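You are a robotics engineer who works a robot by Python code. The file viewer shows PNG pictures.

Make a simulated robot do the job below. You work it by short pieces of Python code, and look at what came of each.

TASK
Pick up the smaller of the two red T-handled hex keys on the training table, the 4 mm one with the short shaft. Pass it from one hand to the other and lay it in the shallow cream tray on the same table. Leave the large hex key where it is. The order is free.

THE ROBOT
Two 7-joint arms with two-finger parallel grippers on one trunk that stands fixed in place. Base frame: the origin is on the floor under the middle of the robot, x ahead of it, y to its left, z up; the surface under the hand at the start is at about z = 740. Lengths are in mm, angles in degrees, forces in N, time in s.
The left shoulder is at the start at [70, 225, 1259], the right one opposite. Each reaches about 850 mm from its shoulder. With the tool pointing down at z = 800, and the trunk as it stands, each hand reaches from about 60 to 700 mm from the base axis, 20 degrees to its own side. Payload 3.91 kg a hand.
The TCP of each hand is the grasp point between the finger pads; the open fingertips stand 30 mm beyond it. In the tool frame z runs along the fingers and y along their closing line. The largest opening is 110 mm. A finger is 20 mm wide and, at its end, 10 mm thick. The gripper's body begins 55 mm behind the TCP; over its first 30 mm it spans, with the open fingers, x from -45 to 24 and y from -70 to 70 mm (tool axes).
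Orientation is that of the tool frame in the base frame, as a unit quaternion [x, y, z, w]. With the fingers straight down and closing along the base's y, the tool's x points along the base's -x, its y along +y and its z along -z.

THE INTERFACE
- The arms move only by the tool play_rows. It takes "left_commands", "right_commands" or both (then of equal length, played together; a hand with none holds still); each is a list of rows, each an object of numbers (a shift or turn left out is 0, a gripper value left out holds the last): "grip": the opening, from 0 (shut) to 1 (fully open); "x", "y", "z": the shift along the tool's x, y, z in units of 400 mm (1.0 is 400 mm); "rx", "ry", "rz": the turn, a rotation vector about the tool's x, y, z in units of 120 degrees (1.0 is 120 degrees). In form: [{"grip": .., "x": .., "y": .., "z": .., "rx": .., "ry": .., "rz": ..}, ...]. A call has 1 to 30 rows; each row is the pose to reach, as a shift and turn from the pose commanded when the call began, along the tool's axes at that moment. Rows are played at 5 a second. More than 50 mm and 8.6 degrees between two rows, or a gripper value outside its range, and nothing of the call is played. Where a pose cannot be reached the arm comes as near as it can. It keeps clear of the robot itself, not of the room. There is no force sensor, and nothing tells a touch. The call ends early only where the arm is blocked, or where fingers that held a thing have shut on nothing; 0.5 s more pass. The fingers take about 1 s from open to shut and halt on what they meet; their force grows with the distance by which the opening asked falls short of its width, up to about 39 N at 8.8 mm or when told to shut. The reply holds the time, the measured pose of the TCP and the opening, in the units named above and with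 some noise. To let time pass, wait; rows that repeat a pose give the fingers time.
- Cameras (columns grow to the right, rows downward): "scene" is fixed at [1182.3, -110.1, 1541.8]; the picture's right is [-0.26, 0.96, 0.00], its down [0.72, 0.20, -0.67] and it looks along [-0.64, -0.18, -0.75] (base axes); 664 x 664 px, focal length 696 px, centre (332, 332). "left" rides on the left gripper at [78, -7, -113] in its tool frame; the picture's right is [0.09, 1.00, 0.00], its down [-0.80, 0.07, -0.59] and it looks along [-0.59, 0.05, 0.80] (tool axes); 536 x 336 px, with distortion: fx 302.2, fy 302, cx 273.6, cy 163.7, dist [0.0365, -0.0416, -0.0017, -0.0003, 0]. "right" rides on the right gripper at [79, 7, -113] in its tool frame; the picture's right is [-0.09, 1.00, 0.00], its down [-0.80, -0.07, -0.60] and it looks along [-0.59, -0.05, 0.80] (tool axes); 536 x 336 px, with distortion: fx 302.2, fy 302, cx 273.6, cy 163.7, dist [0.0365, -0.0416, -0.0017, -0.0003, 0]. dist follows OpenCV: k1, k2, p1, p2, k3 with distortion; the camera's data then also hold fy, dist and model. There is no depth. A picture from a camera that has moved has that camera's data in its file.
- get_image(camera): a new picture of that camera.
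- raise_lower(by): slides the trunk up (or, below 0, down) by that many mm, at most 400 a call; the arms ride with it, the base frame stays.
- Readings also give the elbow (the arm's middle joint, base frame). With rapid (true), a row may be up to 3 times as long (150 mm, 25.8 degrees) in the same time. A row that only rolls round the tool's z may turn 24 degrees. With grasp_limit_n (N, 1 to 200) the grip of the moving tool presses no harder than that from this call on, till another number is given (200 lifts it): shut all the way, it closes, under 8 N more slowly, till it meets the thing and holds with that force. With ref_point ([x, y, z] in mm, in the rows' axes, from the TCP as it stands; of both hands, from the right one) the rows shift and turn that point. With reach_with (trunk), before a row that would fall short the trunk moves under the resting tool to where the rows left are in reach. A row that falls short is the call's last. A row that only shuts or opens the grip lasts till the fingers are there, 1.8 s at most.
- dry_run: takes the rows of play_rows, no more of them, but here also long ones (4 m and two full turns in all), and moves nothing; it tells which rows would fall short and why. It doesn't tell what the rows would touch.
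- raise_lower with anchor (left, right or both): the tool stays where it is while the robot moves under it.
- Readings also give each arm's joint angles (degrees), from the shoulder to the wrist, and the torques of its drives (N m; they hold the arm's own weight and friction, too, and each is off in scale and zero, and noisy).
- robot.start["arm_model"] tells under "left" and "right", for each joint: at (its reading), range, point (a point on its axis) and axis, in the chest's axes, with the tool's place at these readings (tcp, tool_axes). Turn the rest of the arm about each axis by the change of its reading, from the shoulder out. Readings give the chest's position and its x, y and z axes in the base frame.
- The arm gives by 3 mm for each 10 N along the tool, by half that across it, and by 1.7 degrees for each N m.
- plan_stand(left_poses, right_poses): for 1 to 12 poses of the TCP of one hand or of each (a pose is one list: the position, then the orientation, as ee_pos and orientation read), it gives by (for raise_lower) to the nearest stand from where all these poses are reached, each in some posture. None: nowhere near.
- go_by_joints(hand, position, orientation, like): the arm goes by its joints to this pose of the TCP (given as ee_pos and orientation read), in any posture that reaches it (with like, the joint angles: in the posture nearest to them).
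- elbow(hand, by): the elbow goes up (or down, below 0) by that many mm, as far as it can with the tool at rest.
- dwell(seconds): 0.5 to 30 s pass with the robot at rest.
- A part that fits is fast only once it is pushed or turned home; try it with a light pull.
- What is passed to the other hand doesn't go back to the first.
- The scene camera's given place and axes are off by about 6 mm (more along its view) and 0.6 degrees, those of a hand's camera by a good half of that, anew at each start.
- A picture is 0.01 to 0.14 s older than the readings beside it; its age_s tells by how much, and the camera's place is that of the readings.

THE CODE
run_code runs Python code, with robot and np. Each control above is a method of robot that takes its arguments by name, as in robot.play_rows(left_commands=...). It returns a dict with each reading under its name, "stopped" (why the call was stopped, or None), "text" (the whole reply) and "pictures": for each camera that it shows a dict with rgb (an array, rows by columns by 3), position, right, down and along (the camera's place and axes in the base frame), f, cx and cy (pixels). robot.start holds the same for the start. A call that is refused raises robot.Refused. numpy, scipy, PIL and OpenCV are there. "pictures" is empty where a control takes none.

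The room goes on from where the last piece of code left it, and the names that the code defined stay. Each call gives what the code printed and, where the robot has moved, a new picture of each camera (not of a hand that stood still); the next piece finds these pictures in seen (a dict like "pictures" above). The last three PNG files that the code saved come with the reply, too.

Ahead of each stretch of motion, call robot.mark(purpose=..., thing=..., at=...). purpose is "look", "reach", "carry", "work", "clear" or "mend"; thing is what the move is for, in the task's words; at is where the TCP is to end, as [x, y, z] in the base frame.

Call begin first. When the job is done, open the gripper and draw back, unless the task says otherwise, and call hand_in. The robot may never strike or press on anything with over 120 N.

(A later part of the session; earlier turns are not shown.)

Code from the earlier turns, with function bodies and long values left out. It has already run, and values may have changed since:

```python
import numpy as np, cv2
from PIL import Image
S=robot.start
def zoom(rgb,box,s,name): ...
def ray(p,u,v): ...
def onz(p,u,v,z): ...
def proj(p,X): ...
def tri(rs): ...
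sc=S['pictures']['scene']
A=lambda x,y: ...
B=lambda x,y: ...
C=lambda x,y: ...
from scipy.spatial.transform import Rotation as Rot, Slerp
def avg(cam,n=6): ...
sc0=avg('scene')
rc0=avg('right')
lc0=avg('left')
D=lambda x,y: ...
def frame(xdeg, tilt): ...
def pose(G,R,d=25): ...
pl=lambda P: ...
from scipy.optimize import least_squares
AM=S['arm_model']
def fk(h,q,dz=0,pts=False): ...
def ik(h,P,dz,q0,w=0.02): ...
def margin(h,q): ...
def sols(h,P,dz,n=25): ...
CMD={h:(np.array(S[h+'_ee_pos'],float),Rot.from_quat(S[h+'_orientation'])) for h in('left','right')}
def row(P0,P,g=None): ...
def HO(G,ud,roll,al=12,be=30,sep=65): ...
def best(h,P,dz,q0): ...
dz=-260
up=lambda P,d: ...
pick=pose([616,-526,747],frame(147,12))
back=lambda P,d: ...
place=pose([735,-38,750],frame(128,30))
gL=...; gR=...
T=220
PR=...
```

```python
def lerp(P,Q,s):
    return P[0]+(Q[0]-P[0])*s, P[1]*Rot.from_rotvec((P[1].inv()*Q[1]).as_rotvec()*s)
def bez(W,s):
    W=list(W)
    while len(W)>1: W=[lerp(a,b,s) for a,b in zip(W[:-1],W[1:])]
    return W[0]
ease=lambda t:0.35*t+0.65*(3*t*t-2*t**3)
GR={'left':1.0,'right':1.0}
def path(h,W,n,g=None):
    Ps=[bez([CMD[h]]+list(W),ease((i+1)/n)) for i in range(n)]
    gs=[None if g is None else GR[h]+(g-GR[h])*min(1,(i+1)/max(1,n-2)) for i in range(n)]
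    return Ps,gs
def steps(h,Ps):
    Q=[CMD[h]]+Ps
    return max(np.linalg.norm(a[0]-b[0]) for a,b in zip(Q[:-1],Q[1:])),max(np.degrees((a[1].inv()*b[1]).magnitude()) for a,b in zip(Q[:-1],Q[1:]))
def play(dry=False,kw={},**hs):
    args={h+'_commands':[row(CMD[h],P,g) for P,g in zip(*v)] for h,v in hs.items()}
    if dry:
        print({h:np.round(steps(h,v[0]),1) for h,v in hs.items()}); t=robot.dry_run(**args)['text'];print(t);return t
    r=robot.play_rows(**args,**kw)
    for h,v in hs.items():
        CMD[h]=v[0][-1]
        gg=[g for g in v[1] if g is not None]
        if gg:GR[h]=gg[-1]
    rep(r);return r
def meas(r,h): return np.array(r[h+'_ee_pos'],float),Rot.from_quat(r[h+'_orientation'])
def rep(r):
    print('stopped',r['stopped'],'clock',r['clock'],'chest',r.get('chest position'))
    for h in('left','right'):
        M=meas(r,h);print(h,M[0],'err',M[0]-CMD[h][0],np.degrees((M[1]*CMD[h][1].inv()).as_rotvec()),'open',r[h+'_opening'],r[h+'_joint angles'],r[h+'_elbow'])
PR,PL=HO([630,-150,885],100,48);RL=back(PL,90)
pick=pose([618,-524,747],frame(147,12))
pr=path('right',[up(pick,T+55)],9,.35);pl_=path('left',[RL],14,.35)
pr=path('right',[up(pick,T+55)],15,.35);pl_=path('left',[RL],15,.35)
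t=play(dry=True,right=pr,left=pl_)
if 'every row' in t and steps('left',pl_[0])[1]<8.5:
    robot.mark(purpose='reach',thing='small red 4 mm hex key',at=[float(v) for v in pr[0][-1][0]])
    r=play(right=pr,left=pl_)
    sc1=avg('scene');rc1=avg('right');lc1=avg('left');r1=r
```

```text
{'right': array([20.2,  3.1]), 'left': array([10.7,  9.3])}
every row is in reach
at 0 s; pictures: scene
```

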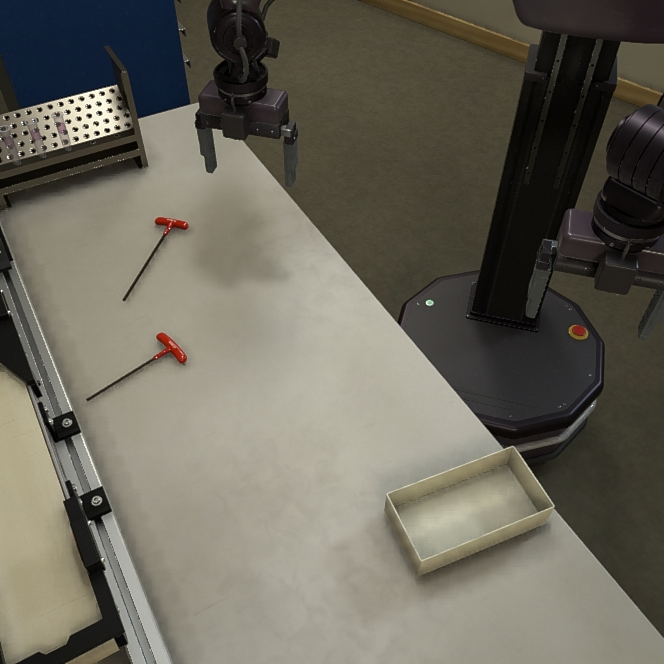

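```python
pr=path('right',[up(pick,T+55)],17,.35);pl_=path('left',[RL],17,.35)
t=play(dry=True,right=pr,left=pl_)
if 'every row' in t and steps('left',pl_[0])[1]<8.5:
    robot.mark(purpose='reach',thing='small red 4 mm hex key',at=[float(v) for v in pr[0][-1][0]])
    r=play(right=pr,left=pl_)
    sc1=avg('scene');rc1=avg('right');lc1=avg('left');r1=r
```

```text
{'right': array([17.8,  2.7]), 'left': array([9.5, 8.2])}
every row is in reach
stopped stopped in row 3 (left hand): the arm was blocked (arm near the robot's body); the commanded pose is now the measured one clock 0.9 chest [4.2, -2.5, 1257.5]
left [ 612.    26.  1012.6] err [76.2 68.2 61. ] [-18.8  56.   85. ] open 96.0 [46.3, -17.0, -7.6, 65.8, -17.7, -114.7, 32.7] [289.5, 137.8, 1071.9]
right [ 414.9 -443.7  974.5] err [-198.7   77.5  -72. ] [ 3.8 11.4 32.6] open 96.1 [-32.4, 111.6, 14.9, 104.6, -66.4, 12.7, 116.4] [147.0, -504.8, 1345.7]
at 1 s; pictures: scene, right, left
```

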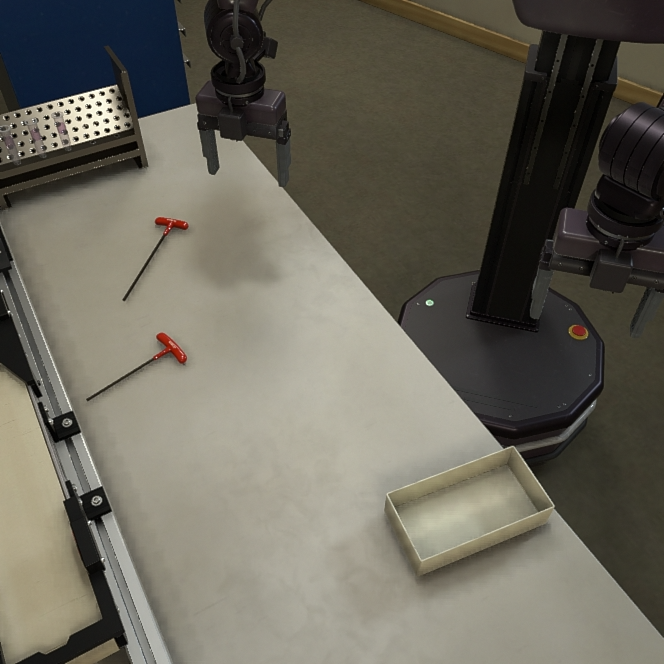

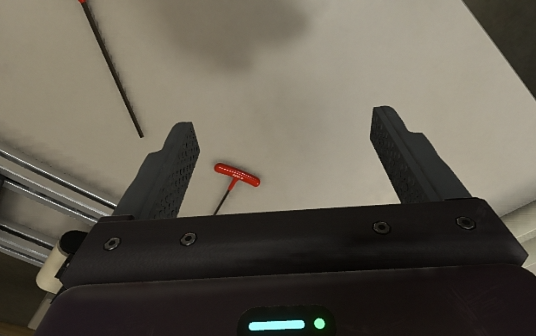

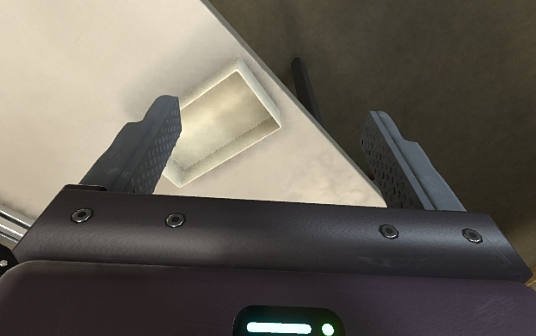

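```python
_play=play
def play(dry=False,kw={},**hs):
    r=_play(dry,kw,**hs)
    if not dry and r['stopped']:
        for h in hs: CMD[h]=meas(r,h)
    return r
for h in CMD: CMD[h]=meas(r,h);GR[h]=96/110
print(r['text'])
def ik2(h,P,dz,q0,j,val):
    rg=np.array(AM[h]['range'])
    def f(q):
        X,R=fk(h,q,dz)
        return np.r_[X-P[0],np.degrees((R*P[1].inv()).as_rotvec())*4,0.001*(q-q0),0.3*(q[j]-val)]
    r=least_squares(f,q0,bounds=(rg[:,0],rg[:,1]),max_nfev=80);return r.x,np.linalg.norm(r.fun[:6])
for n,P,dz in [('RL',RL,0),('RL',RL,-T),('PL',PL,-T),('above',up(place,70),-T),('place',place,-T)]:
    for j3 in (-15,-30,-45,-60):
        q,e=ik2('left',P,dz,np.array([40,0,j3,80,0,-60,-40.]),2,j3);print(n,dz,q,round(e,1),fk('left',q,dz,True)[3])
```

```text
clock: 0.9
left_ee_pos: [612.0, 26.0, 1012.6]
left_orientation: [0.01, 1.0, 0.01, 0.006]
left_opening: 96.0
left_joint angles: [46.3, -17.0, -7.6, 65.8, -17.7, -114.7, 32.7]
left_joint torques: [20.16, -2.75, -0.03, 7.06, -0.19, -0.16, 0.03]
left_elbow: [289.5, 137.8, 1071.9]
right_ee_pos: [414.9, -443.7, 974.5]
right_orientation: [0.003, 1.0, 0.003, 0.001]
right_opening: 96.1
right_joint angles: [-32.4, 111.6, 14.9, 104.6, -66.4, 12.7, 116.4]
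right_joint torques: [10.03, 9.81, 7.51, -1.7, -0.02, 0.06, -0.06]
right_elbow: [147.0, -504.8, 1345.7]
left joints allow a turn about the tool's z of: [210.0, -180.0]
right joints allow a turn about the tool's z of: [60.0, -310.0]
trunk travel left (down, up): [-754.0, 186.0]
chest position: [4.2, -2.5, 1257.5]
chest axes: [[1.0, 0.0, -0.0042], [0.0, 1.0, 0.0022], [0.0042, -0.0022, 1.0]]
stopped in row 3 (left hand): the arm was blocked (arm near the robot's body); the commanded pose is now the measured one
RL 0 [ -6.6 -23.  -21.3 106.1  13.  -52.8 -99.9] 0.2 [ 55.8 101.4 984. ]
RL 0 [  1.3  -4.8 -30.  106.2   6.8 -54.8 -72.8] 0.0 [ 93.  190.5 960. ]
RL 0 [ 16.9  16.  -45.  106.3  -4.  -55.2 -35.4] 0.0 [167.5 294.7 982.3]
RL 0 [ 32.5  26.5 -60.  106.1 -10.6 -53.8 -10.4] 0.0 [ 225.7  343.5 1030.1]
RL -220 [ 26.9 -19.2 -15.  113.7 -51.4 -91.3 -25.3] 0.0 [213.5 122.  795.2]
RL -220 [ 26.2 -10.3 -30.  116.6   4.7 -89.8 -64.7] 0.0 [214.  162.  782.1]
RL -220 [  38.3   -6.2  -45.   111.3   69.9  -93.3 -110.3] 0.0 [264.  179.  813.7]
RL -220 [  43.5   -4.4  -48.8  109.    84.   -96.4 -118.7] 0.6 [283.6 187.6 830.7]
PL -220 [ 32.6  -7.5 -27.   99.  -23.7 -75.3 -36.5] 0.5 [243.5 177.1 797.7]
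PL -220 [ 40.3  -0.9 -30.   96.7 -45.6 -71.2  -8.6] 0.0 [276.2 210.6 820.4]
PL -220 [ 55.9  10.6 -45.   94.5 -58.9 -59.2  22.7] 0.0 [323.1 266.8 882.7]
PL -220 [ 68.7  17.1 -60.   94.6 -58.4 -49.5  37.9] 0.0 [344.4 297.  941.1]
above -220 [ 81.3  -9.  -15.   14.  -59.4 -52.8  22.8] 0.0 [ 363.9  173.2 1012.4]
above -220 [ 88.8 -10.7 -26.1   2.  -60.8 -39.8  26. ] 1.0 [ 362.3  160.8 1049.3]
above -220 [ 89.7 -11.  -34.6   2.  -63.7 -32.4  31.6] 3.6 [ 361.3  157.2 1052.5]
above -220 [ 90.8 -11.1 -53.3   4.2 -67.6 -16.2  43.1] 6.8 [ 359.9  151.8 1053.8]
place -220 [ 73.   -9.1 -15.   16.7 -50.8 -51.4  14.2] 0.0 [357.  172.9 969.9]
place -220 [ 82.  -11.1 -26.7   2.  -53.3 -37.3  19.2] 0.8 [ 361.2  159.  1014.5]
place -220 [ 82.5 -11.  -34.6   2.5 -56.5 -31.2  25.4] 3.3 [ 360.8  156.9 1016.1]
place -220 [ 83.5 -11.  -50.6   4.3 -60.5 -18.4  36.8] 6.6 [ 360.   153.  1017.5]
at 1 s; pictures: none, as the robot has not moved
```

```python
for G,ud,roll in [([660,-130,870],95,60),([660,-130,870],90,70),([680,-130,870],95,70),([670,-140,870],100,65),([690,-120,880],100,60)]:
    PR,PL=HO(G,ud,roll);RL=back(PL,80)
    print(G,ud,roll,'RL',RL[0],'PL',PL[0])
    a,ea=best('right',PR,-T,np.array([-55,135,24,70,-58,30,90.]));print('  R',a,round(ea,1))
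    for n,P in(('RL',RL),('PL',PL)):
        for j3 in(-30,-45):
            q,e=ik2('left',P,-T,np.array([40,0,j3,80,-20,-60,-20.]),2,j3);print('  ',n,q,round(e,1),fk('left',q,-T,True)[3])
```

```text
[660, -130, 870] 95 60 RL [571.3 -19.8 915.5] PL [634.6 -54.4 880.8]
  R [-55.3 138.4  41.3 108.5 -13.8 -24.6  45. ] 0.0
   RL [ 34.4  14.2 -30.  113.2 -43.9 -61.6 -11.9] 0.0 [248.9 289.1 805.5]
   RL [ 49.   26.8 -45.  113.  -45.9 -54.4   9.4] 0.0 [284.8 348.3 868.5]
   PL [ 32.1   2.4 -30.   97.2 -19.7 -57.  -43. ] 0.0 [243.  228.2 792.6]
   PL [ 45.5  16.2 -45.   96.6 -27.9 -51.3 -14.6] 0.0 [287.2 295.7 843.4]
[660, -130, 870] 90 70 RL [574.6 -12.5 901.1] PL [639.7 -52.5 877.4]
  R [-58.6 140.1  38.4 111.4  -3.3 -40.9  40.8] 0.0
   RL [ 24.3  16.9 -30.  115.3 -23.3 -49.6 -38.6] 0.0 [204.  302.9 780.5]
   RL [ 37.7  30.9 -45.  115.5 -20.5 -46.1 -20.2] 0.0 [242.  367.3 837.1]
   PL [ 28.4   4.6 -30.   97.4 -15.4 -44.4 -53.7] 0.0 [226.9 239.6 782.3]
   PL [ 39.8  17.8 -45.   97.4 -14.7 -41.2 -33. ] 0.0 [265.3 303.7 824. ]
[680, -130, 870] 95 70 RL [584.6 -20.4 901.1] PL [653.  -54.6 877.4]
  R [-59.4 140.2  36.7 106.4   2.8 -32.5  35.9] 0.0
   RL [ 20.    7.  -30.  113.5  -7.6 -54.4 -58.5] 0.0 [187.5 251.9 762.7]
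   RL [ 35.3  24.9 -45.  113.4 -11.5 -52.3 -30.1] 0.0 [241.3 338.6 819. ]
   PL [ 27.4  -0.8 -30.   94.9  -4.3 -46.3 -64.2] 0.0 [222.4 211.3 779.6]
   PL [ 39.   13.6 -45.   94.8  -6.8 -45.  -39.6] 0.0 [265.5 282.4 817.5]
[670, -140, 870] 100 65 RL [568.4 -38.6 908.4] PL [637.2 -67.1 879.1]
  R [-55.8 136.5  35.4 106.8  -0.1 -21.7  34.9] 0.0
   RL [   9.9  -20.8  -30.   113.5   29.9  -58.6 -110.7] 0.0 [133.7 109.6 767.9]
   RL [ 33.7  16.8 -45.  114.5  -5.1 -64.6 -36.1] 0.0 [242.1 298.6 803.1]
   PL [ 23.6 -10.8 -30.   96.2  12.4 -53.3 -80.7] 0.0 [201.8 159.3 776.2]
   PL [ 37.4   8.6 -45.   96.5  -0.8 -55.1 -43. ] 0.0 [261.4 256.1 808.8]
[690, -120, 880] 100 60 RL [592.  -18.  925.5] PL [658.1 -46.9 890.8]
  R [-57.2 140.9  42.3 100.7 -10.6 -15.9  41.2] 0.0
   RL [ 34.4  10.  -30.  110.3 -33.2 -66.9 -22. ] 0.0 [251.1 267.5 802.3]
   RL [ 51.1  23.7 -45.  109.2 -45.5 -59.   10. ] 0.0 [296.  333.1 872.9]
   PL [ 34.   -0.6 -30.   93.6  -9.6 -59.1 -50.5] 0.0 [250.9 212.3 798.7]
   PL [ 47.8  14.1 -45.   92.8 -24.2 -54.4 -16. ] 0.0 [296.4 284.9 850.4]
at 1 s; pictures: none, as the robot has not moved
```

```python
PR,PL=HO([660,-135,870],95,60);RL=back(PL,80);RL=(RL[0]+[0,10,-25],RL[1])
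W=up(RL,T)
q,e=ik2('left',W,0,np.array([40,15,-38,113,-40,-60,-5.]),2,-38);print(q,e)
F=lambda v:[float(x) for x in v]
robot.mark(purpose='reach',thing='small red 4 mm hex key (left hand ready to receive it)',at=F(W[0]))
r=robot.go_by_joints(hand='left',position=F(W[0]),orientation=F(W[1].as_quat()),like=F(q))
CMD['left']=W;rep(r)
if not r['stopped']:
    pr=path('right',[up(pick,T+55)],8,.35)
    t=play(dry=True,right=pr)
    if 'every row' in t:
        robot.mark(purpose='reach',thing='small red 4 mm hex key',at=F(pr[0][-1][0]))
        r=play(right=pr)
        sc1=avg('scene');rc1=avg('right');lc1=avg('left');r1=r
```

```text
[ 36.8  22.8 -38.  113.5 -37.2 -56.4  -8.1] 7.146417601427288e-06
stopped None clock 3.6 chest [4.6, -2.8, 1259.0]
left [ 572.6  -16.8 1109.6] err [ 1.3 -2.  -0.9] [-0.1  0.   0. ] open 96.0 [59.8, 36.4, -62.6, 114.5, -35.7, -49.1, 17.3] [290.7, 389.7, 1141.5]
right [ 414.7 -443.5  974.9] err [-0.2  0.2  0.4] [0. 0. 0.] open 96.1 [-32.4, 111.6, 14.8, 104.4, -66.4, 12.8, 116.2] [147.0, -504.8, 1345.7]
{'right': array([36.7,  5.7])}
every row is in reach
stopped None clock 6.4 chest [5.5, -1.2, 1258.9]
left [ 573.3  -16.3 1109.1] err [ 2.  -1.5 -1.4] [ 0.1 -0.   0.2] open 96.0 [59.8, 36.5, -62.7, 114.7, -35.6, -49.3, 17.2] [290.7, 389.7, 1141.5]
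right [ 613.9 -518.7 1049.8] err [0.3 2.5 3.3] [-0.3 -0.4  0.2] open 39.0 [-59.3, 138.1, 29.3, 56.5, -58.2, 30.5, 139.0] [277.2, -419.5, 1361.9]
at 6 s; pictures: scene, right, left
```

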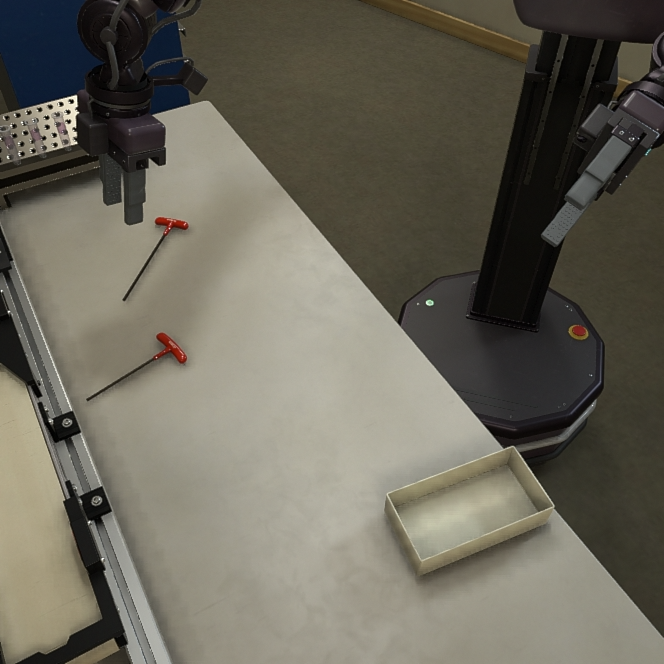

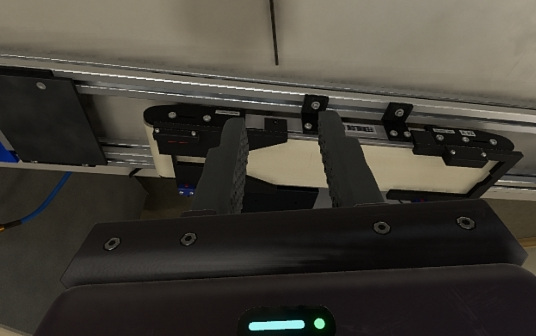

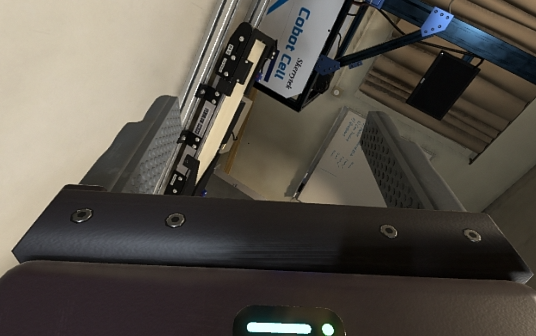

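```python
robot.mark(purpose='reach',thing='small red 4 mm hex key',at=F(CMD['right'][0]-[0,0,T]))
r=robot.raise_lower(by=-T)
for h in CMD: CMD[h]=up(CMD[h],-T)
rep(r);r2=r
sc2=avg('scene');rc2=avg('right');lc2=avg('left')
zoom(rc2['rgb'],(170,0,390,220),5,'a.png')
zoom(rc1['rgb'],(170,0,390,220),5,'b.png')
```

```text
stopped None clock 9.6 chest [4.0, -1.9, 1039.6]
left [570.8 -15.7 889.4] err [-0.5 -0.9 -1.1] [ 0.1 -0.   0.2] open 96.0 [59.7, 36.5, -62.6, 114.7, -35.5, -49.3, 17.1] [291.8, 386.9, 922.8]
right [ 613.8 -519.5  830. ] err [0.2 1.7 3.5] [-0.3 -0.4  0.2] open 39.0 [-59.6, 138.3, 29.4, 56.2, -58.2, 30.7, 139.1] [277.8, -415.6, 1142.1]
at 10 s; pictures: scene, right, left, a.png, b.png
```

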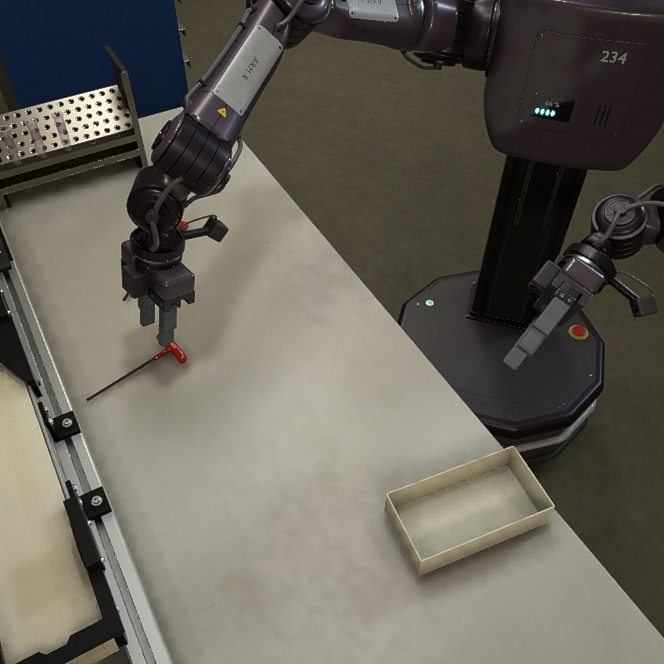

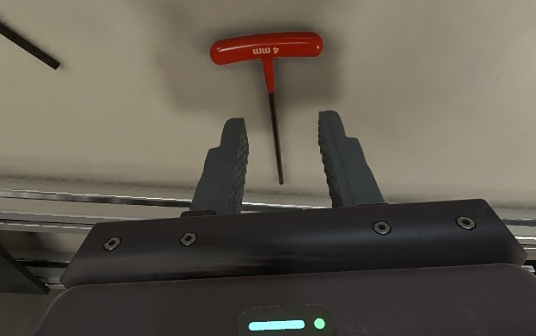

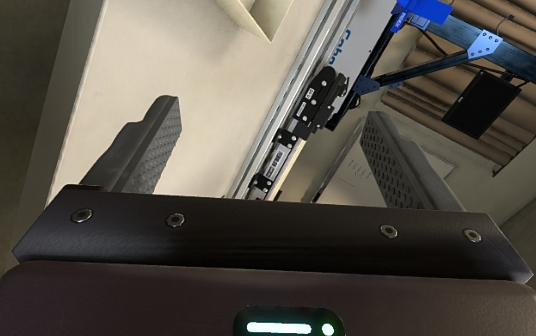

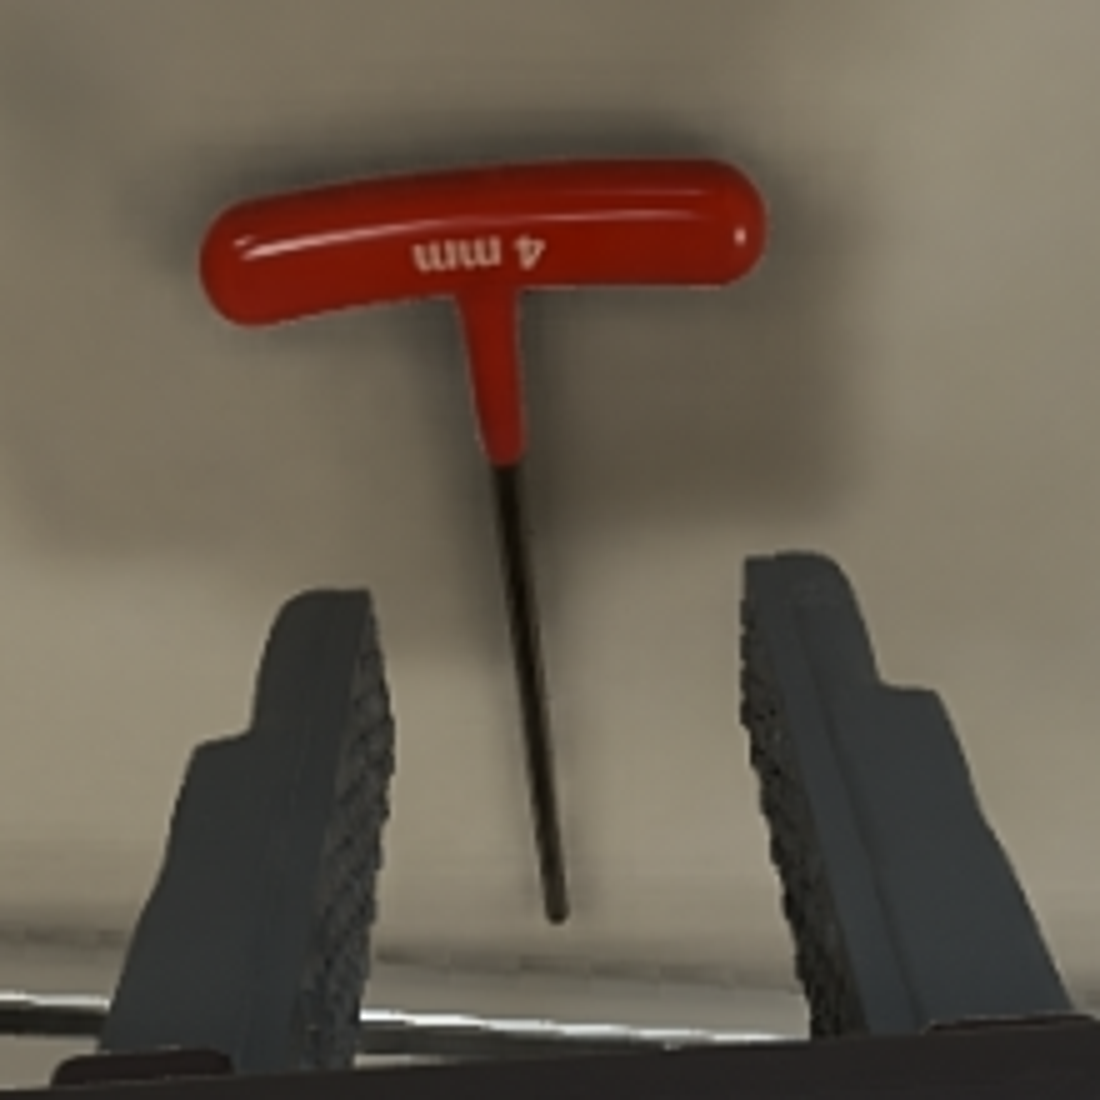

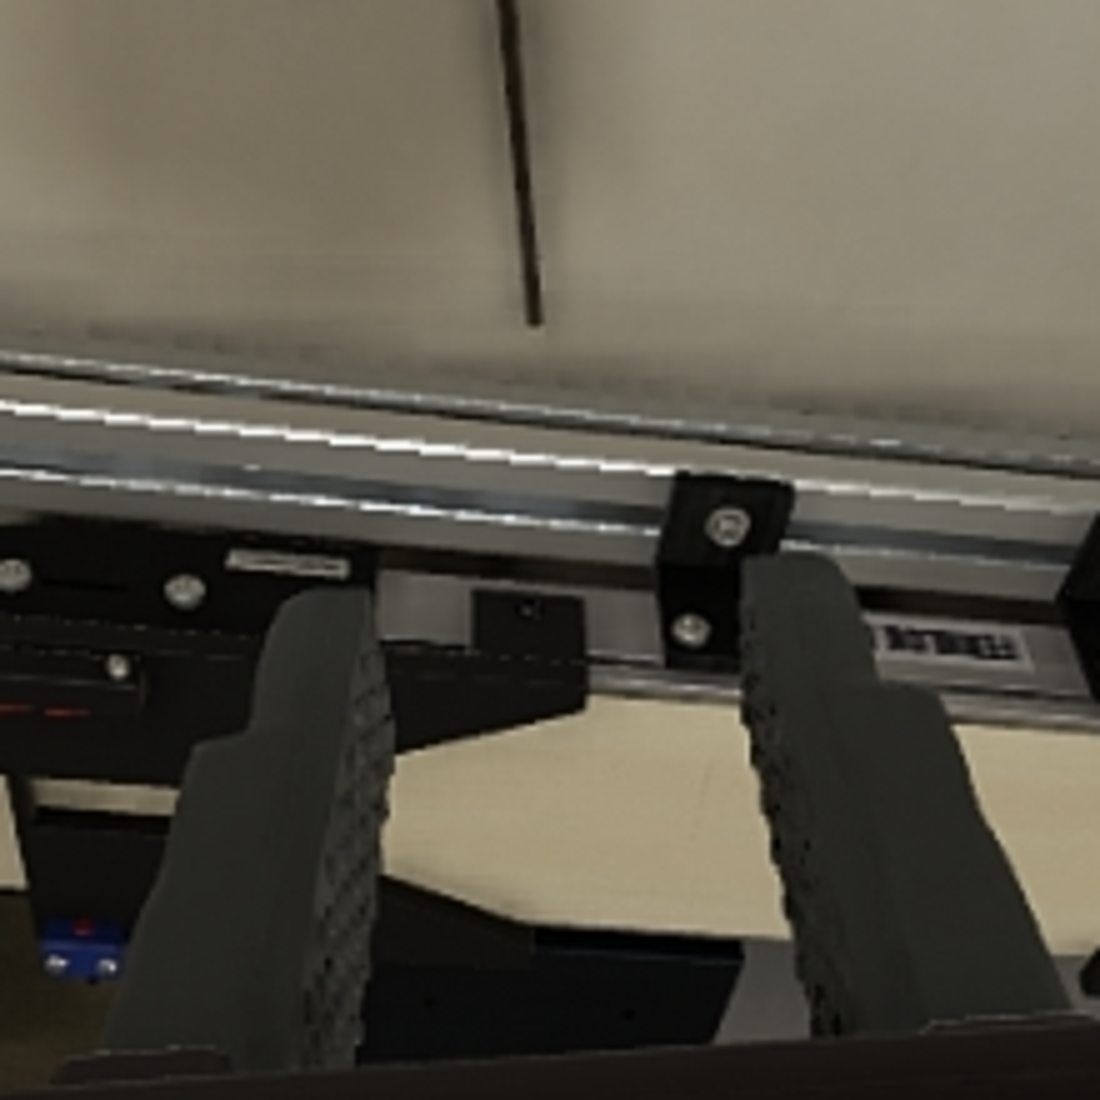

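```python
from PIL import ImageDraw
def sheet(items,name,r=16,s=10,cols=4):
    W=2*r*s;rows=(len(items)+cols-1)//cols
    out=Image.new('RGB',(W*cols,W*rows))
    for i,(p,(u,v),lab) in enumerate(items):
        u=int(round(u));v=int(round(v))
        im=Image.fromarray((255*(np.asarray(p['rgb'])/255.)**0.75).astype(np.uint8)).crop((u-r,v-r,u+r,v+r)).resize((W,W),Image.BICUBIC)
        d=ImageDraw.Draw(im);d.text((3,3),f'{lab} o=({u-r},{v-r})',fill=(0,255,255));d.rectangle((0,0,W-1,W-1),outline=(0,0,255))
        out.paste(im,(W*(i%cols),W*(i//cols)))
    out.save(name)
    def px(i,x,y):
        p,(u,v),_=items[i];u=int(round(u));v=int(round(v))
        return np.array([u-r+(x-W*(i%cols))/s-.5,v-r+(y-W*(i//cols))/s-.5])
    return px
pa=sheet([(rc0,(179,124),'r0'),(rc0,(187,151),'r0'),(rc0,(387,106),'r0'),(rc0,(383,136),'r0'),
(lc0,(163,96),'l0'),(lc0,(168,128),'l0'),(lc0,(383,112),'l0'),(lc0,(373,142),'l0'),
(rc0,(141,139),'bigtip r0'),(rc2,(57,65),'bigtip r2'),(sc0,(124,300),'bigtip s'),(sc0,(87,400),'tip s'),
(rc1,(315,105),'bolt1'),(rc1,(399,112),'bolt2'),(sc0,(67,423),'bolt1'),(sc0,(97,500),'bolt2')],'a.png')
tp=lambda r,h,v:meas(r,h)[0]+meas(r,h)[1].apply(v)
its=[]
for p,rr,h in[(sc0,S,'right'),(sc0,S,'left'),(sc1,r1,'right'),(sc1,r1,'left'),(sc2,r2,'right'),(sc2,r2,'left')]:
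    for sg in(-1,1):
        o=rr[h+'_opening']/2
        its.append((p,proj(p,tp(rr,h,[0,sg*o,30])),f'{h}{sg}'))
        print(h,sg,[proj(p,tp(rr,h,[x,sg*o,30])) for x in(-10,10)])
pb=sheet(its,'b.png')
for p,rr,h in[(rc0,S,'right'),(lc0,S,'left'),(rc2,r2,'right')]:
    o=rr[h+'_opening']/2
    print([proj(p,tp(rr,h,[x,sg*o,30])) for sg in(-1,1) for x in(10,-10)])
zoom(lc2['rgb'],(190,0,330,80),8,'c.png')
```

```text
right -1 [array([212. , 177.2]), array([217.1, 169.3])]
right 1 [array([284.6, 189.3]), array([288.9, 181.1])]
left -1 [array([539.6, 320.9]), array([540.9, 308.1])]
left 1 [array([644.3, 340.8]), array([643.9, 327.3])]
right -1 [array([104.7, 209.2]), array([120. , 205.3])]
right 1 [array([121.7, 224.9]), array([137.1, 220.7])]
left -1 [array([545.8, 234.6]), array([561.6, 245.3])]
left 1 [array([567.5, 198.9]), array([585.7, 210.9])]
right -1 [array([141.8, 332.3]), array([154.2, 327.5])]
right 1 [array([156.7, 347.8]), array([169.1, 342.7])]
left -1 [array([507.8, 363.2]), array([520.6, 372.5])]
left 1 [array([520.8, 349.4]), array([535. , 359.8])]
[array([168.8, 116.1]), array([179.2, 147.8]), array([381.1,  99.5]), array([376.4, 133.5])]
[array([166.1, 101.8]), array([170.7, 135.6]), array([377.9, 118.8]), array([367.5, 150.2])]
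[array([234. , 113.1]), array([240. , 145.4]), array([309.2, 107.1]), array([309.9, 140.2])]
at 10 s; pictures: a.png, b.png, c.png
```

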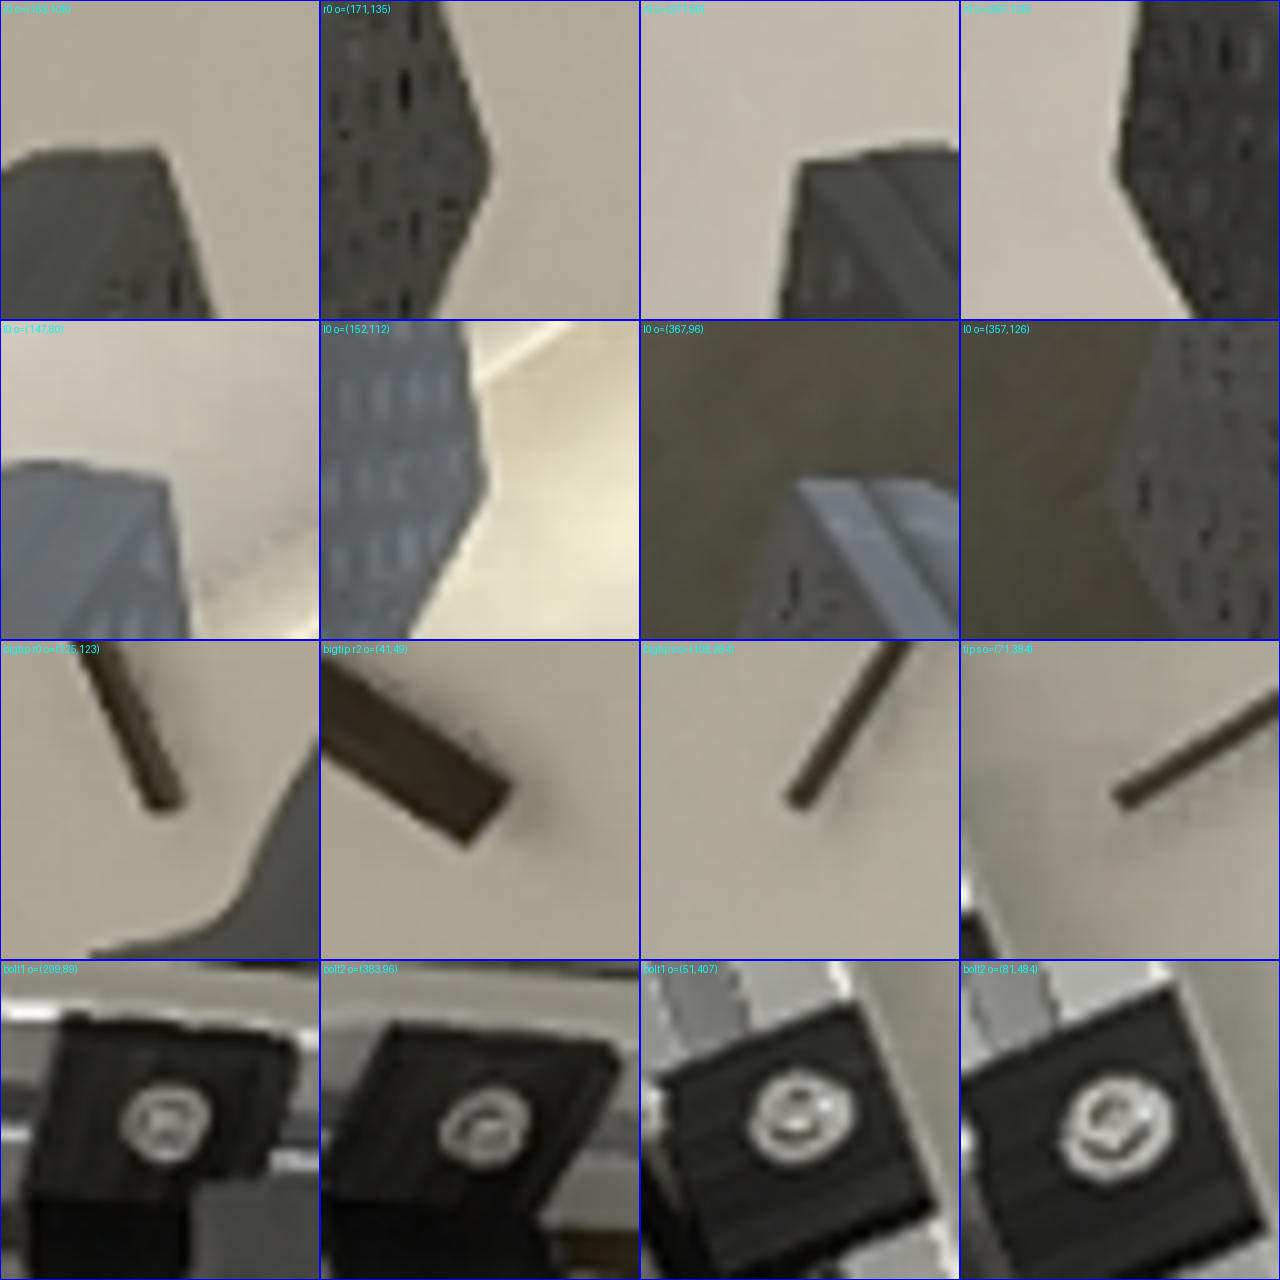

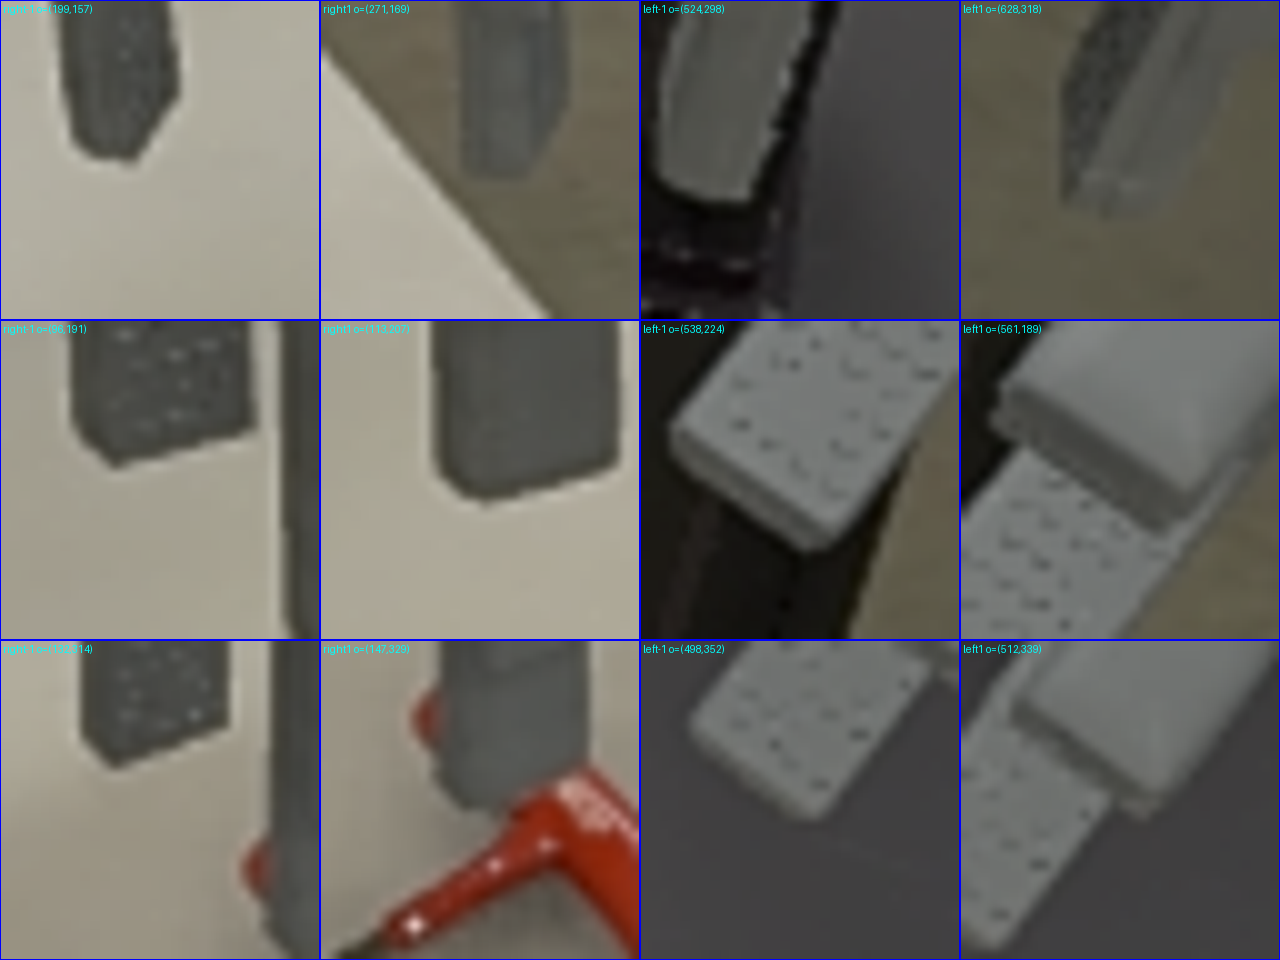

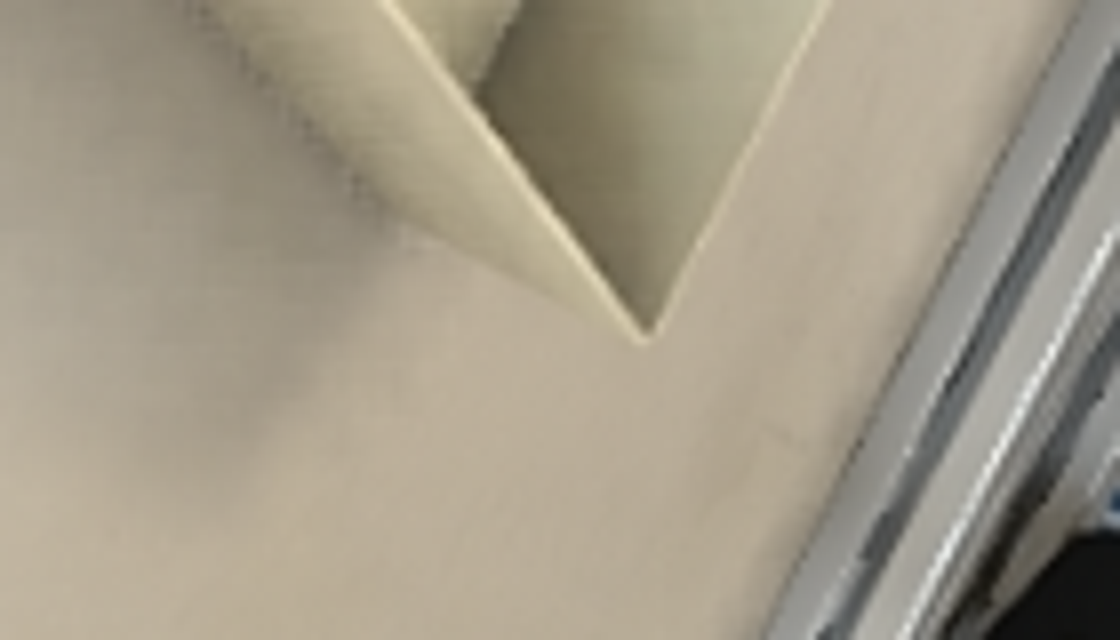

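```python
E=lambda x,y:np.array([170+x/5-.5,y/5-.5])
Z0=lambda x,y:np.array([200+x/12-.5,150+y/12-.5])
Z1=lambda x,y:np.array([140+x/14-.5,320+y/14-.5])
def corr(p,c):
    M=np.c_[p['right'],p['down'],p['along']];U,_,Vt=np.linalg.svd(M);M=U@Vt
    q=dict(p);q['position']=p['position']+M@c[:3]
    M=M@Rot.from_rotvec(np.radians(c[3:])).as_matrix()
    q['right'],q['down'],q['along']=M.T;return q
V={'s0':('scene',sc0,S),'s1':('scene',sc1,r1),'s2':('scene',sc2,r2),'r0':('right',rc0,S),'r1':('right',rc1,r1),'r2':('right',rc2,r2),'l0':('left',lc0,S),'l2':('left',lc2,r2)}
# finger corners: view, hand, sx, sy, pixel, sigma
FO=[('r0','right',1,-1,pa(0,163,149),.5),('r0','right',-1,-1,pa(1,493,165),.9),('r0','right',1,1,pa(2,799,161),.5),('r0','right',-1,1,pa(3,1114,172),.9),
('r2','right',1,-1,E(369,589),.5),('r2','right',1,1,E(745,558),.5),
('l0','left',1,-1,pa(4,167,481),.5),('l0','left',-1,-1,pa(5,488,490),.9),('l0','left',1,1,pa(6,795,479),.5),('l0','left',-1,1,pa(7,1103,495),1.3),
('s0','right',-1,-1,pb(0,135,163),.6),('s0','right',1,-1,pb(0,180,95),.7),('s0','right',-1,1,pb(1,463,176),.9),('s0','left',-1,-1,pb(2,750,204),.8),('s0','left',-1,1,pb(3,1063,208),.8),('s0','left',1,1,pb(3,1060,88),1),
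('s1','right',-1,-1,pb(4,116,468),.6),('s1','right',1,-1,pb(4,257,430),.6),('s1','left',-1,-1,pb(6,680,425),.8),('s1','left',1,-1,pb(6,828,526),.8),('s1','left',-1,1,pb(7,990,423),.8),('s1','left',1,1,pb(7,1160,536),.8),
('s2','right',-1,-1,pb(8,116,770),.6),('s2','right',1,-1,pb(8,230,725),.6),('s2','left',-1,-1,pb(10,692,722),.8),('s2','left',1,-1,pb(10,815,810),.8),('s2','left',1,1,pb(11,1143,820),.8)]
PO={'bigtip':[('r0',pa(8,166,806),.6),('r2',pa(9,488,816),.8),('s0',pa(10,797,803),.5)],
'tip':[('s0',pa(11,1120,802),.5),('r1',E(535,322),.5),('r2',E(557,915),.7)],
'bolt1':[('r1',pa(12,166,1123),.6),('s0',pa(14,800,1114),.6)],
'bolt2':[('r1',pa(13,485,1127),.6),('s0',pa(15,1116,1125),.6)],
'sleeve':[('r0',Z0(341,517),.6),('r2',E(505,457),1),('s0',Z1(192,541),.6)],
'four':[('r0',Z0(492,378),.5),('r2',E(530,251),.6),('s0',Z1(484,378),.5)],
'mm':[('r0',Z0(425,350),.5),('r2',E(457,255),.6),('s0',Z1(436,324),.5)],
'endA':[('r0',Z0(218,250),.8),('r2',E(262,262),1.2),('s0',Z1(290,235),.8)],
'endB':[('r0',Z0(652,422),.8),('r2',E(706,223),1.2),('s0',Z1(596,543),.8)],
'bigsleeve':[('r0',C(135,28),.8),('s0',A(476,224),.8)],
't1':[('s0',B(715,83),.5),('l0',D(543,157),.5)],'t2':[('s0',B(920,381),.5),('l0',D(753,447),.5)],
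't3':[('s0',B(260,657),.5),('l0',D(245,735),.5),('l2',(190+646/8-.5,340/8-.5),.6)]}
CI={'scene':0,'right':1,'left':2}
def solve():
    names=list(PO)
    X0=np.concatenate([tri([ray(V[v][1],*px) for v,px,s in PO[n]])[0] for n in names])
    hv=[v for v in V if v[0]!='s']
    n0=20+3*len(names)
    def f(x,show=False):
        c=x[:18].reshape(3,6);w,tz=x[18:20];X=x[20:n0].reshape(-1,3);dv=dict(zip(hv,x[n0:].reshape(-1,6)))
        P={v:corr(V[v][1],c[CI[V[v][0]]]) for v in V}
        P2={v:(corr(P[v],dv[v]) if v in dv else P[v]) for v in V}
        res=[c[0]/[5,5,9,.5,.5,.5],c[1]/[3,3,4,.35,.35,.35],c[2]/[3,3,4,.35,.35,.35],[(w-9.3)/1,(tz-30)/.7]]+[d/[.5,.5,.5,.08,.08,.08] for d in dv.values()]
        for v,h,sx,sy,px,s in FO:
            rr=V[v][2];e=proj(P[v],tp(rr,h,[sx*w,sy*rr[h+'_opening']/2,tz]))-px;res.append(e/(s+.2))
            if show:print(v,h,e)
        for n,Xn in zip(names,X):
            es=[proj(P2[v],Xn)-px for v,px,s in PO[n]];res+=[e/o[2] for e,o in zip(es,PO[n])]
            if show:print(n,Xn,es)
        return np.concatenate(res)
    so=least_squares(f,np.r_[np.zeros(18),9.3,30,X0,np.zeros(6*len(hv))]);f(so.x,True)
    sd=np.sqrt(np.diag(np.linalg.inv(so.jac.T@so.jac)))
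    print(np.round(so.x[:20],2).tolist(),so.cost);print(dict(zip(names,sd[20:n0].reshape(-1,3))))
    return so.x[:18].reshape(3,6),dict(zip(names,so.x[20:n0].reshape(-1,3)))
CC,PT=solve()
```

```text
r0 right [ 1.2 -1.9]
r0 right [ 1.2 -0.9]
r0 right [ 0.6 -0.4]
r0 right [0.3 0.3]
r2 right [0.1 0.6]
r2 right [-1.7  1.3]
l0 left [2.9 1.3]
l0 left [0.8 3.8]
l0 left [-3.7  1.9]
l0 left [-0.8  4. ]
s0 right [0.2 1.9]
s0 right [0.7 1.1]
s0 right [-0.3  0.8]
s0 left [2.7 1.2]
s0 left [4.2 1.1]
s0 left [4.3 0.1]
s1 right [-2.6  1.3]
s1 right [-1.9  1.4]
s1 left [ 2.8 -0.8]
s1 left [ 3.2 -0.5]
s1 left [ 1.6 -1.1]
s1 left [ 2.  -0.8]
s2 right [-0.8  2.7]
s2 right [-0.3  2.7]
s2 left [4.5 1.8]
s2 left [4.4 2. ]
s2 left [3.4 1.4]
bigtip [ 525.  -634.2  747.5] [array([0. , 0.1]), array([-0.8,  0.5]), array([0.5, 0.8])]
tip [ 715.7 -595.4  746. ] [array([0.2, 0.3]), array([-0.1, -0.3]), array([-0.2,  0.6])]
bolt1 [ 780.6 -575.4  791.1] [array([ 0., -0.]), array([-0., -0.])]
bolt2 [ 870.5 -485.   789.5] [array([ 0.2, -0.4]), array([-0.3, -0.1])]
sleeve [ 623.6 -535.1  750.8] [array([ 0. , -0.4]), array([0.2, 0.5]), array([ 0.1, -0. ])]
four [ 599.1 -512.1  756.8] [array([-0.1,  0.2]), array([ 0.1, -0.2]), array([-0.2, -0. ])]
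mm [ 594.  -519.2  757.2] [array([-0.1,  0.2]), array([-0.1, -0. ]), array([0.2, 0.1])]
endA [ 582.4 -541.9  750.7] [array([0.5, 0.3]), array([-1.3,  0.6]), array([0.8, 0.7])]
endB [ 612.2 -494.9  750.4] [array([-0.1, -0.1]), array([ 0.4, -0.3]), array([-0.5, -0.1])]
bigsleeve [ 365.8 -634.7  754.2] [array([-0.1,  0. ]), array([0.1, 0.1])]
t1 [633.9 -10.3 750.4] [array([-1.4, -0.6]), array([1.4, 0.4])]
t2 [706.6  48.8 747.7] [array([-1.3, -0.3]), array([1.5, 0.4])]
t3 [ 815.2 -101.6  744.3] [array([-4.5, -5. ]), array([-2.1,  1.8]), array([ -0.3, -11.5])]
[9.04, -1.66, -2.51, -0.23, -0.47, -0.18, -3.28, -0.22, -5.1, 0.19, -0.36, -0.28, 0.65, 30.28, 6.76, 9.88, -0.29, 0.45, 9.62, 28.59] 1168.3717954257284
{'bigtip': array([0.7, 1. , 1.3]), 'tip': array([0.8, 0.8, 1.3]), 'bolt1': array([0.9, 1. , 1.6]), 'bolt2': array([0.9, 1. , 1.6]), 'sleeve': array([0.8, 0.8, 1.3]), 'four': array([0.6, 0.6, 1.2]), 'mm': array([0.6, 0.6, 1.2]), 'endA': array([0.8, 0.9, 1.6]), 'endB': array([0.9, 0.7, 1.5]), 'bigsleeve': array([1. , 1.5, 2.3]), 't1': array([0.9, 0.6, 1.7]), 't2': array([0.9, 0.7, 1.7]), 't3': array([0.8, 0.7, 1.1])}
at 10 s; pictures: none, as the robot has not moved
```

```python
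print(proj(lc2,[766,-150,782]),proj(lc2,[839,-95,782]))
PO['t4']=[('s0',B(87,320),.5),PO['t3'].pop()]
CC,PT=solve()
```

```text
[269.7  48.3] [309.6 -26.4]
r0 right [ 0.7 -1.2]
r0 right [ 0.8 -0.4]
r0 right [ 0.6 -0.7]
r0 right [ 0.5 -0.2]
r2 right [-0.1  0.9]
r2 right [-1.8  1.3]
l0 left [ 0.2 -0.4]
l0 left [-0.   0.5]
l0 left [-0.4  0.4]
l0 left [0.4 0.3]
s0 right [0.5 0.5]
s0 right [ 0.9 -0.3]
s0 right [-0.4 -0.3]
s0 left [0.3 0.1]
s0 left [-0.4 -0.1]
s0 left [-0.3 -0.7]
s1 right [-0.2 -0.3]
s1 right [ 0.1 -0.2]
s1 left [ 0.4 -0.4]
s1 left [ 0.3 -0.3]
s1 left [-0.4  0.4]
s1 left [-0.4  0.5]
s2 right [-0.5  0. ]
s2 right [-0.3  0.1]
s2 left [ 1.1 -0.1]
s2 left [ 0.8 -0. ]
s2 left [ 0.  -0.3]
bigtip [ 526.  -634.6  741.6] [array([-0.1,  0.1]), array([-0.2,  0.1]), array([0.2, 0.3])]
tip [ 719.1 -595.9  740.8] [array([-0. ,  0.1]), array([-0.1, -0.3]), array([-0. ,  0.4])]
bolt1 [ 784.6 -576.3  786.4] [array([-0.,  0.]), array([0., 0.])]
bolt2 [ 875.6 -485.4  785.8] [array([ 0.1, -0.1]), array([-0.1, -0. ])]
sleeve [ 626.1 -535.2  745.2] [array([ 0. , -0.3]), array([0.3, 0.3]), array([-0.1, -0.1])]
four [ 601.3 -511.9  751.3] [array([-0.1,  0.1]), array([ 0.2, -0.2]), array([-0.3, -0.1])]
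mm [ 596.1 -519.1  751.7] [array([-0.1,  0.2]), array([-0. , -0.1]), array([0.1, 0.1])]
endA [ 584.3 -541.9  745. ] [array([0.4, 0.2]), array([-1. ,  0.5]), array([0.6, 0.5])]
endB [ 614.7 -494.5  745. ] [array([-0.1, -0.1]), array([ 0.4, -0.3]), array([-0.5, -0.1])]
bigsleeve [ 365.7 -634.9  747.6] [array([ 0.2, -0.1]), array([-0.4, -0.2])]
t1 [661.2  -7.4 782. ] [array([0.2, 0.1]), array([-0.2, -0.1])]
t2 [732.4  48.3 781.8] [array([-0.3, -0.1]), array([0.4, 0.1])]
t3 [842.8 -92.7 780.6] [array([0., 0.]), array([-0.1, -0. ])]
t4 [ 769.9 -149.5  780.6] [array([-0.1, -0.1]), array([ 0. , -0.2])]
[-0.52, -2.2, -11.86, -0.5, 0.16, -0.35, -3.92, -1.22, -3.37, 0.2, -0.16, 0.03, -0.51, 2.96, 4.94, 0.03, 0.0, 0.3, 9.56, 30.13] 22.627249952021522
{'bigtip': array([0.8, 1. , 1.4]), 'tip': array([0.8, 0.8, 1.3]), 'bolt1': array([0.9, 1. , 1.6]), 'bolt2': array([0.9, 1. , 1.6]), 'sleeve': array([0.8, 0.8, 1.3]), 'four': array([0.6, 0.6, 1.2]), 'mm': array([0.6, 0.6, 1.2]), 'endA': array([0.8, 0.9, 1.6]), 'endB': array([0.9, 0.8, 1.5]), 'bigsleeve': array([1. , 1.5, 2.3]), 't1': array([0.9, 0.6, 1.7]), 't2': array([0.9, 0.7, 1.8]), 't3': array([0.9, 0.7, 2. ]), 't4': array([1. , 0.7, 1.2])}
at 10 s; pictures: none, as the robot has not moved
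```

```python
for h in CMD: CMD[h]=meas(r2,h)
u0=PT['tip']-PT['sleeve'];ang=np.degrees(np.arctan2(u0[1],u0[0]));print(ang,np.linalg.norm(u0))
def pickpose(al):
    R=frame(ang+180,al);tipc=np.array([619.2,-530.7,740.0+9.6*np.sin(np.radians(al))])
    return pose(tipc,R,30.1)
ok=None
for al in (8,10,12):
    P=pickpose(al);pr=path('right',[up(P,25),P],7,.22)
    t=play(dry=True,right=pr);print(al,P[0],ik('right',P,-T,np.array(r2['right_joint angles'])))
    if 'every row' in t and ok is None: ok=al
print(ok)
```

```text
-33.153715202238395 111.16507099821271
{'right': array([11.2,  1.1])}
every row is in reach
8 [ 615.7 -528.4  771.1] (array([-65. , 146. ,   9. ,  53.3, -32.2,  44.9, 157.7]), np.float64(4.109817850755501))
{'right': array([11.2,  0.6])}
every row is in reach
10 [ 614.8 -527.8  771.3] (array([-65. , 145.2,  11.3,  53.8, -34.6,  42. , 156. ]), np.float64(0.04271205541382419))
{'right': array([11.1,  0.1])}
every row is in reach
12 [ 614.  -527.3  771.4] (array([-65. , 141.9,  18.4,  55.1, -41.5,  35.7, 150.2]), np.float64(0.020018430926023324))
8
at 10 s; pictures: scene
```

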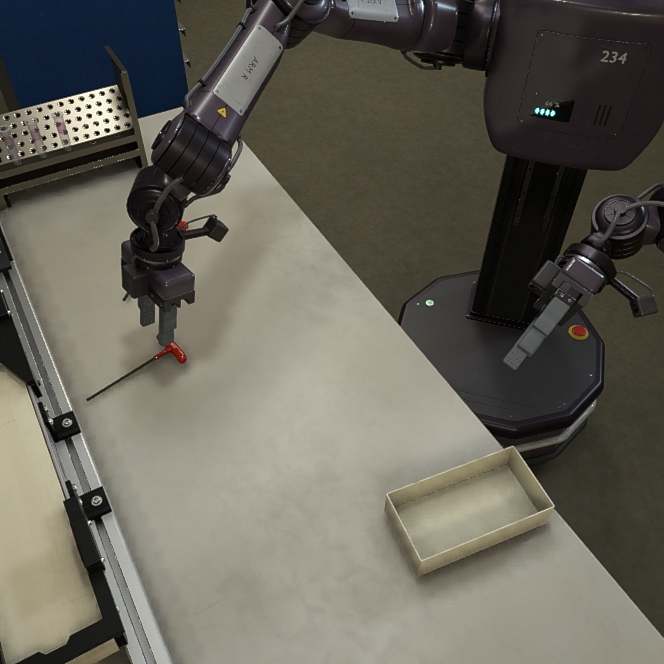

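```python
P=pickpose(10);pr=path('right',[up(P,25),P],7,.22)
robot.mark(purpose='reach',thing='small red 4 mm hex key',at=F(P[0]))
r=play(right=pr);r3=r
print(r2['right_joint torques'],r['right_joint torques'])
sc3=avg('scene');rc3=avg('right')
zoom(rc3['rgb'],(170,20,390,240),5,'a.png');zoom(sc3['rgb'],(110,280,220,390),9,'b.png')
q=corr(rc3,CC[1]);print({n:(proj(q,PT[n])+.5-[170,20])*5 for n in('four','mm','sleeve','endA','endB')})
```

```text
stopped None clock 11.6 chest [4.9, -2.2, 1038.6]
left [572.7 -15.8 890.5] err [ 1.9 -0.1  1.1] [0. 0. 0.] open 96.0 [59.8, 36.4, -62.6, 114.6, -35.6, -49.3, 17.2] [289.5, 386.2, 920.1]
right [ 614.7 -526.4  771.8] err [-0.1  1.4  0.5] [0.2 0.3 0. ] open 23.6 [-65.3, 142.5, 18.3, 53.8, -42.8, 38.5, 149.4] [296.1, -402.1, 1119.6]
[16.43, 5.77, 5.25, -5.43, 0.34, -0.01, -0.03] [15.9, 3.69, 2.54, -4.77, -0.19, -0.04, -0.04]
{'four': array([593.3, 409.1]), 'mm': array([497.9, 415.8]), 'sleeve': array([554.1, 633.7]), 'endA': array([240.8, 420. ]), 'endB': array([819. , 366.3])}
at 12 s; pictures: scene, right, a.png, b.png
```

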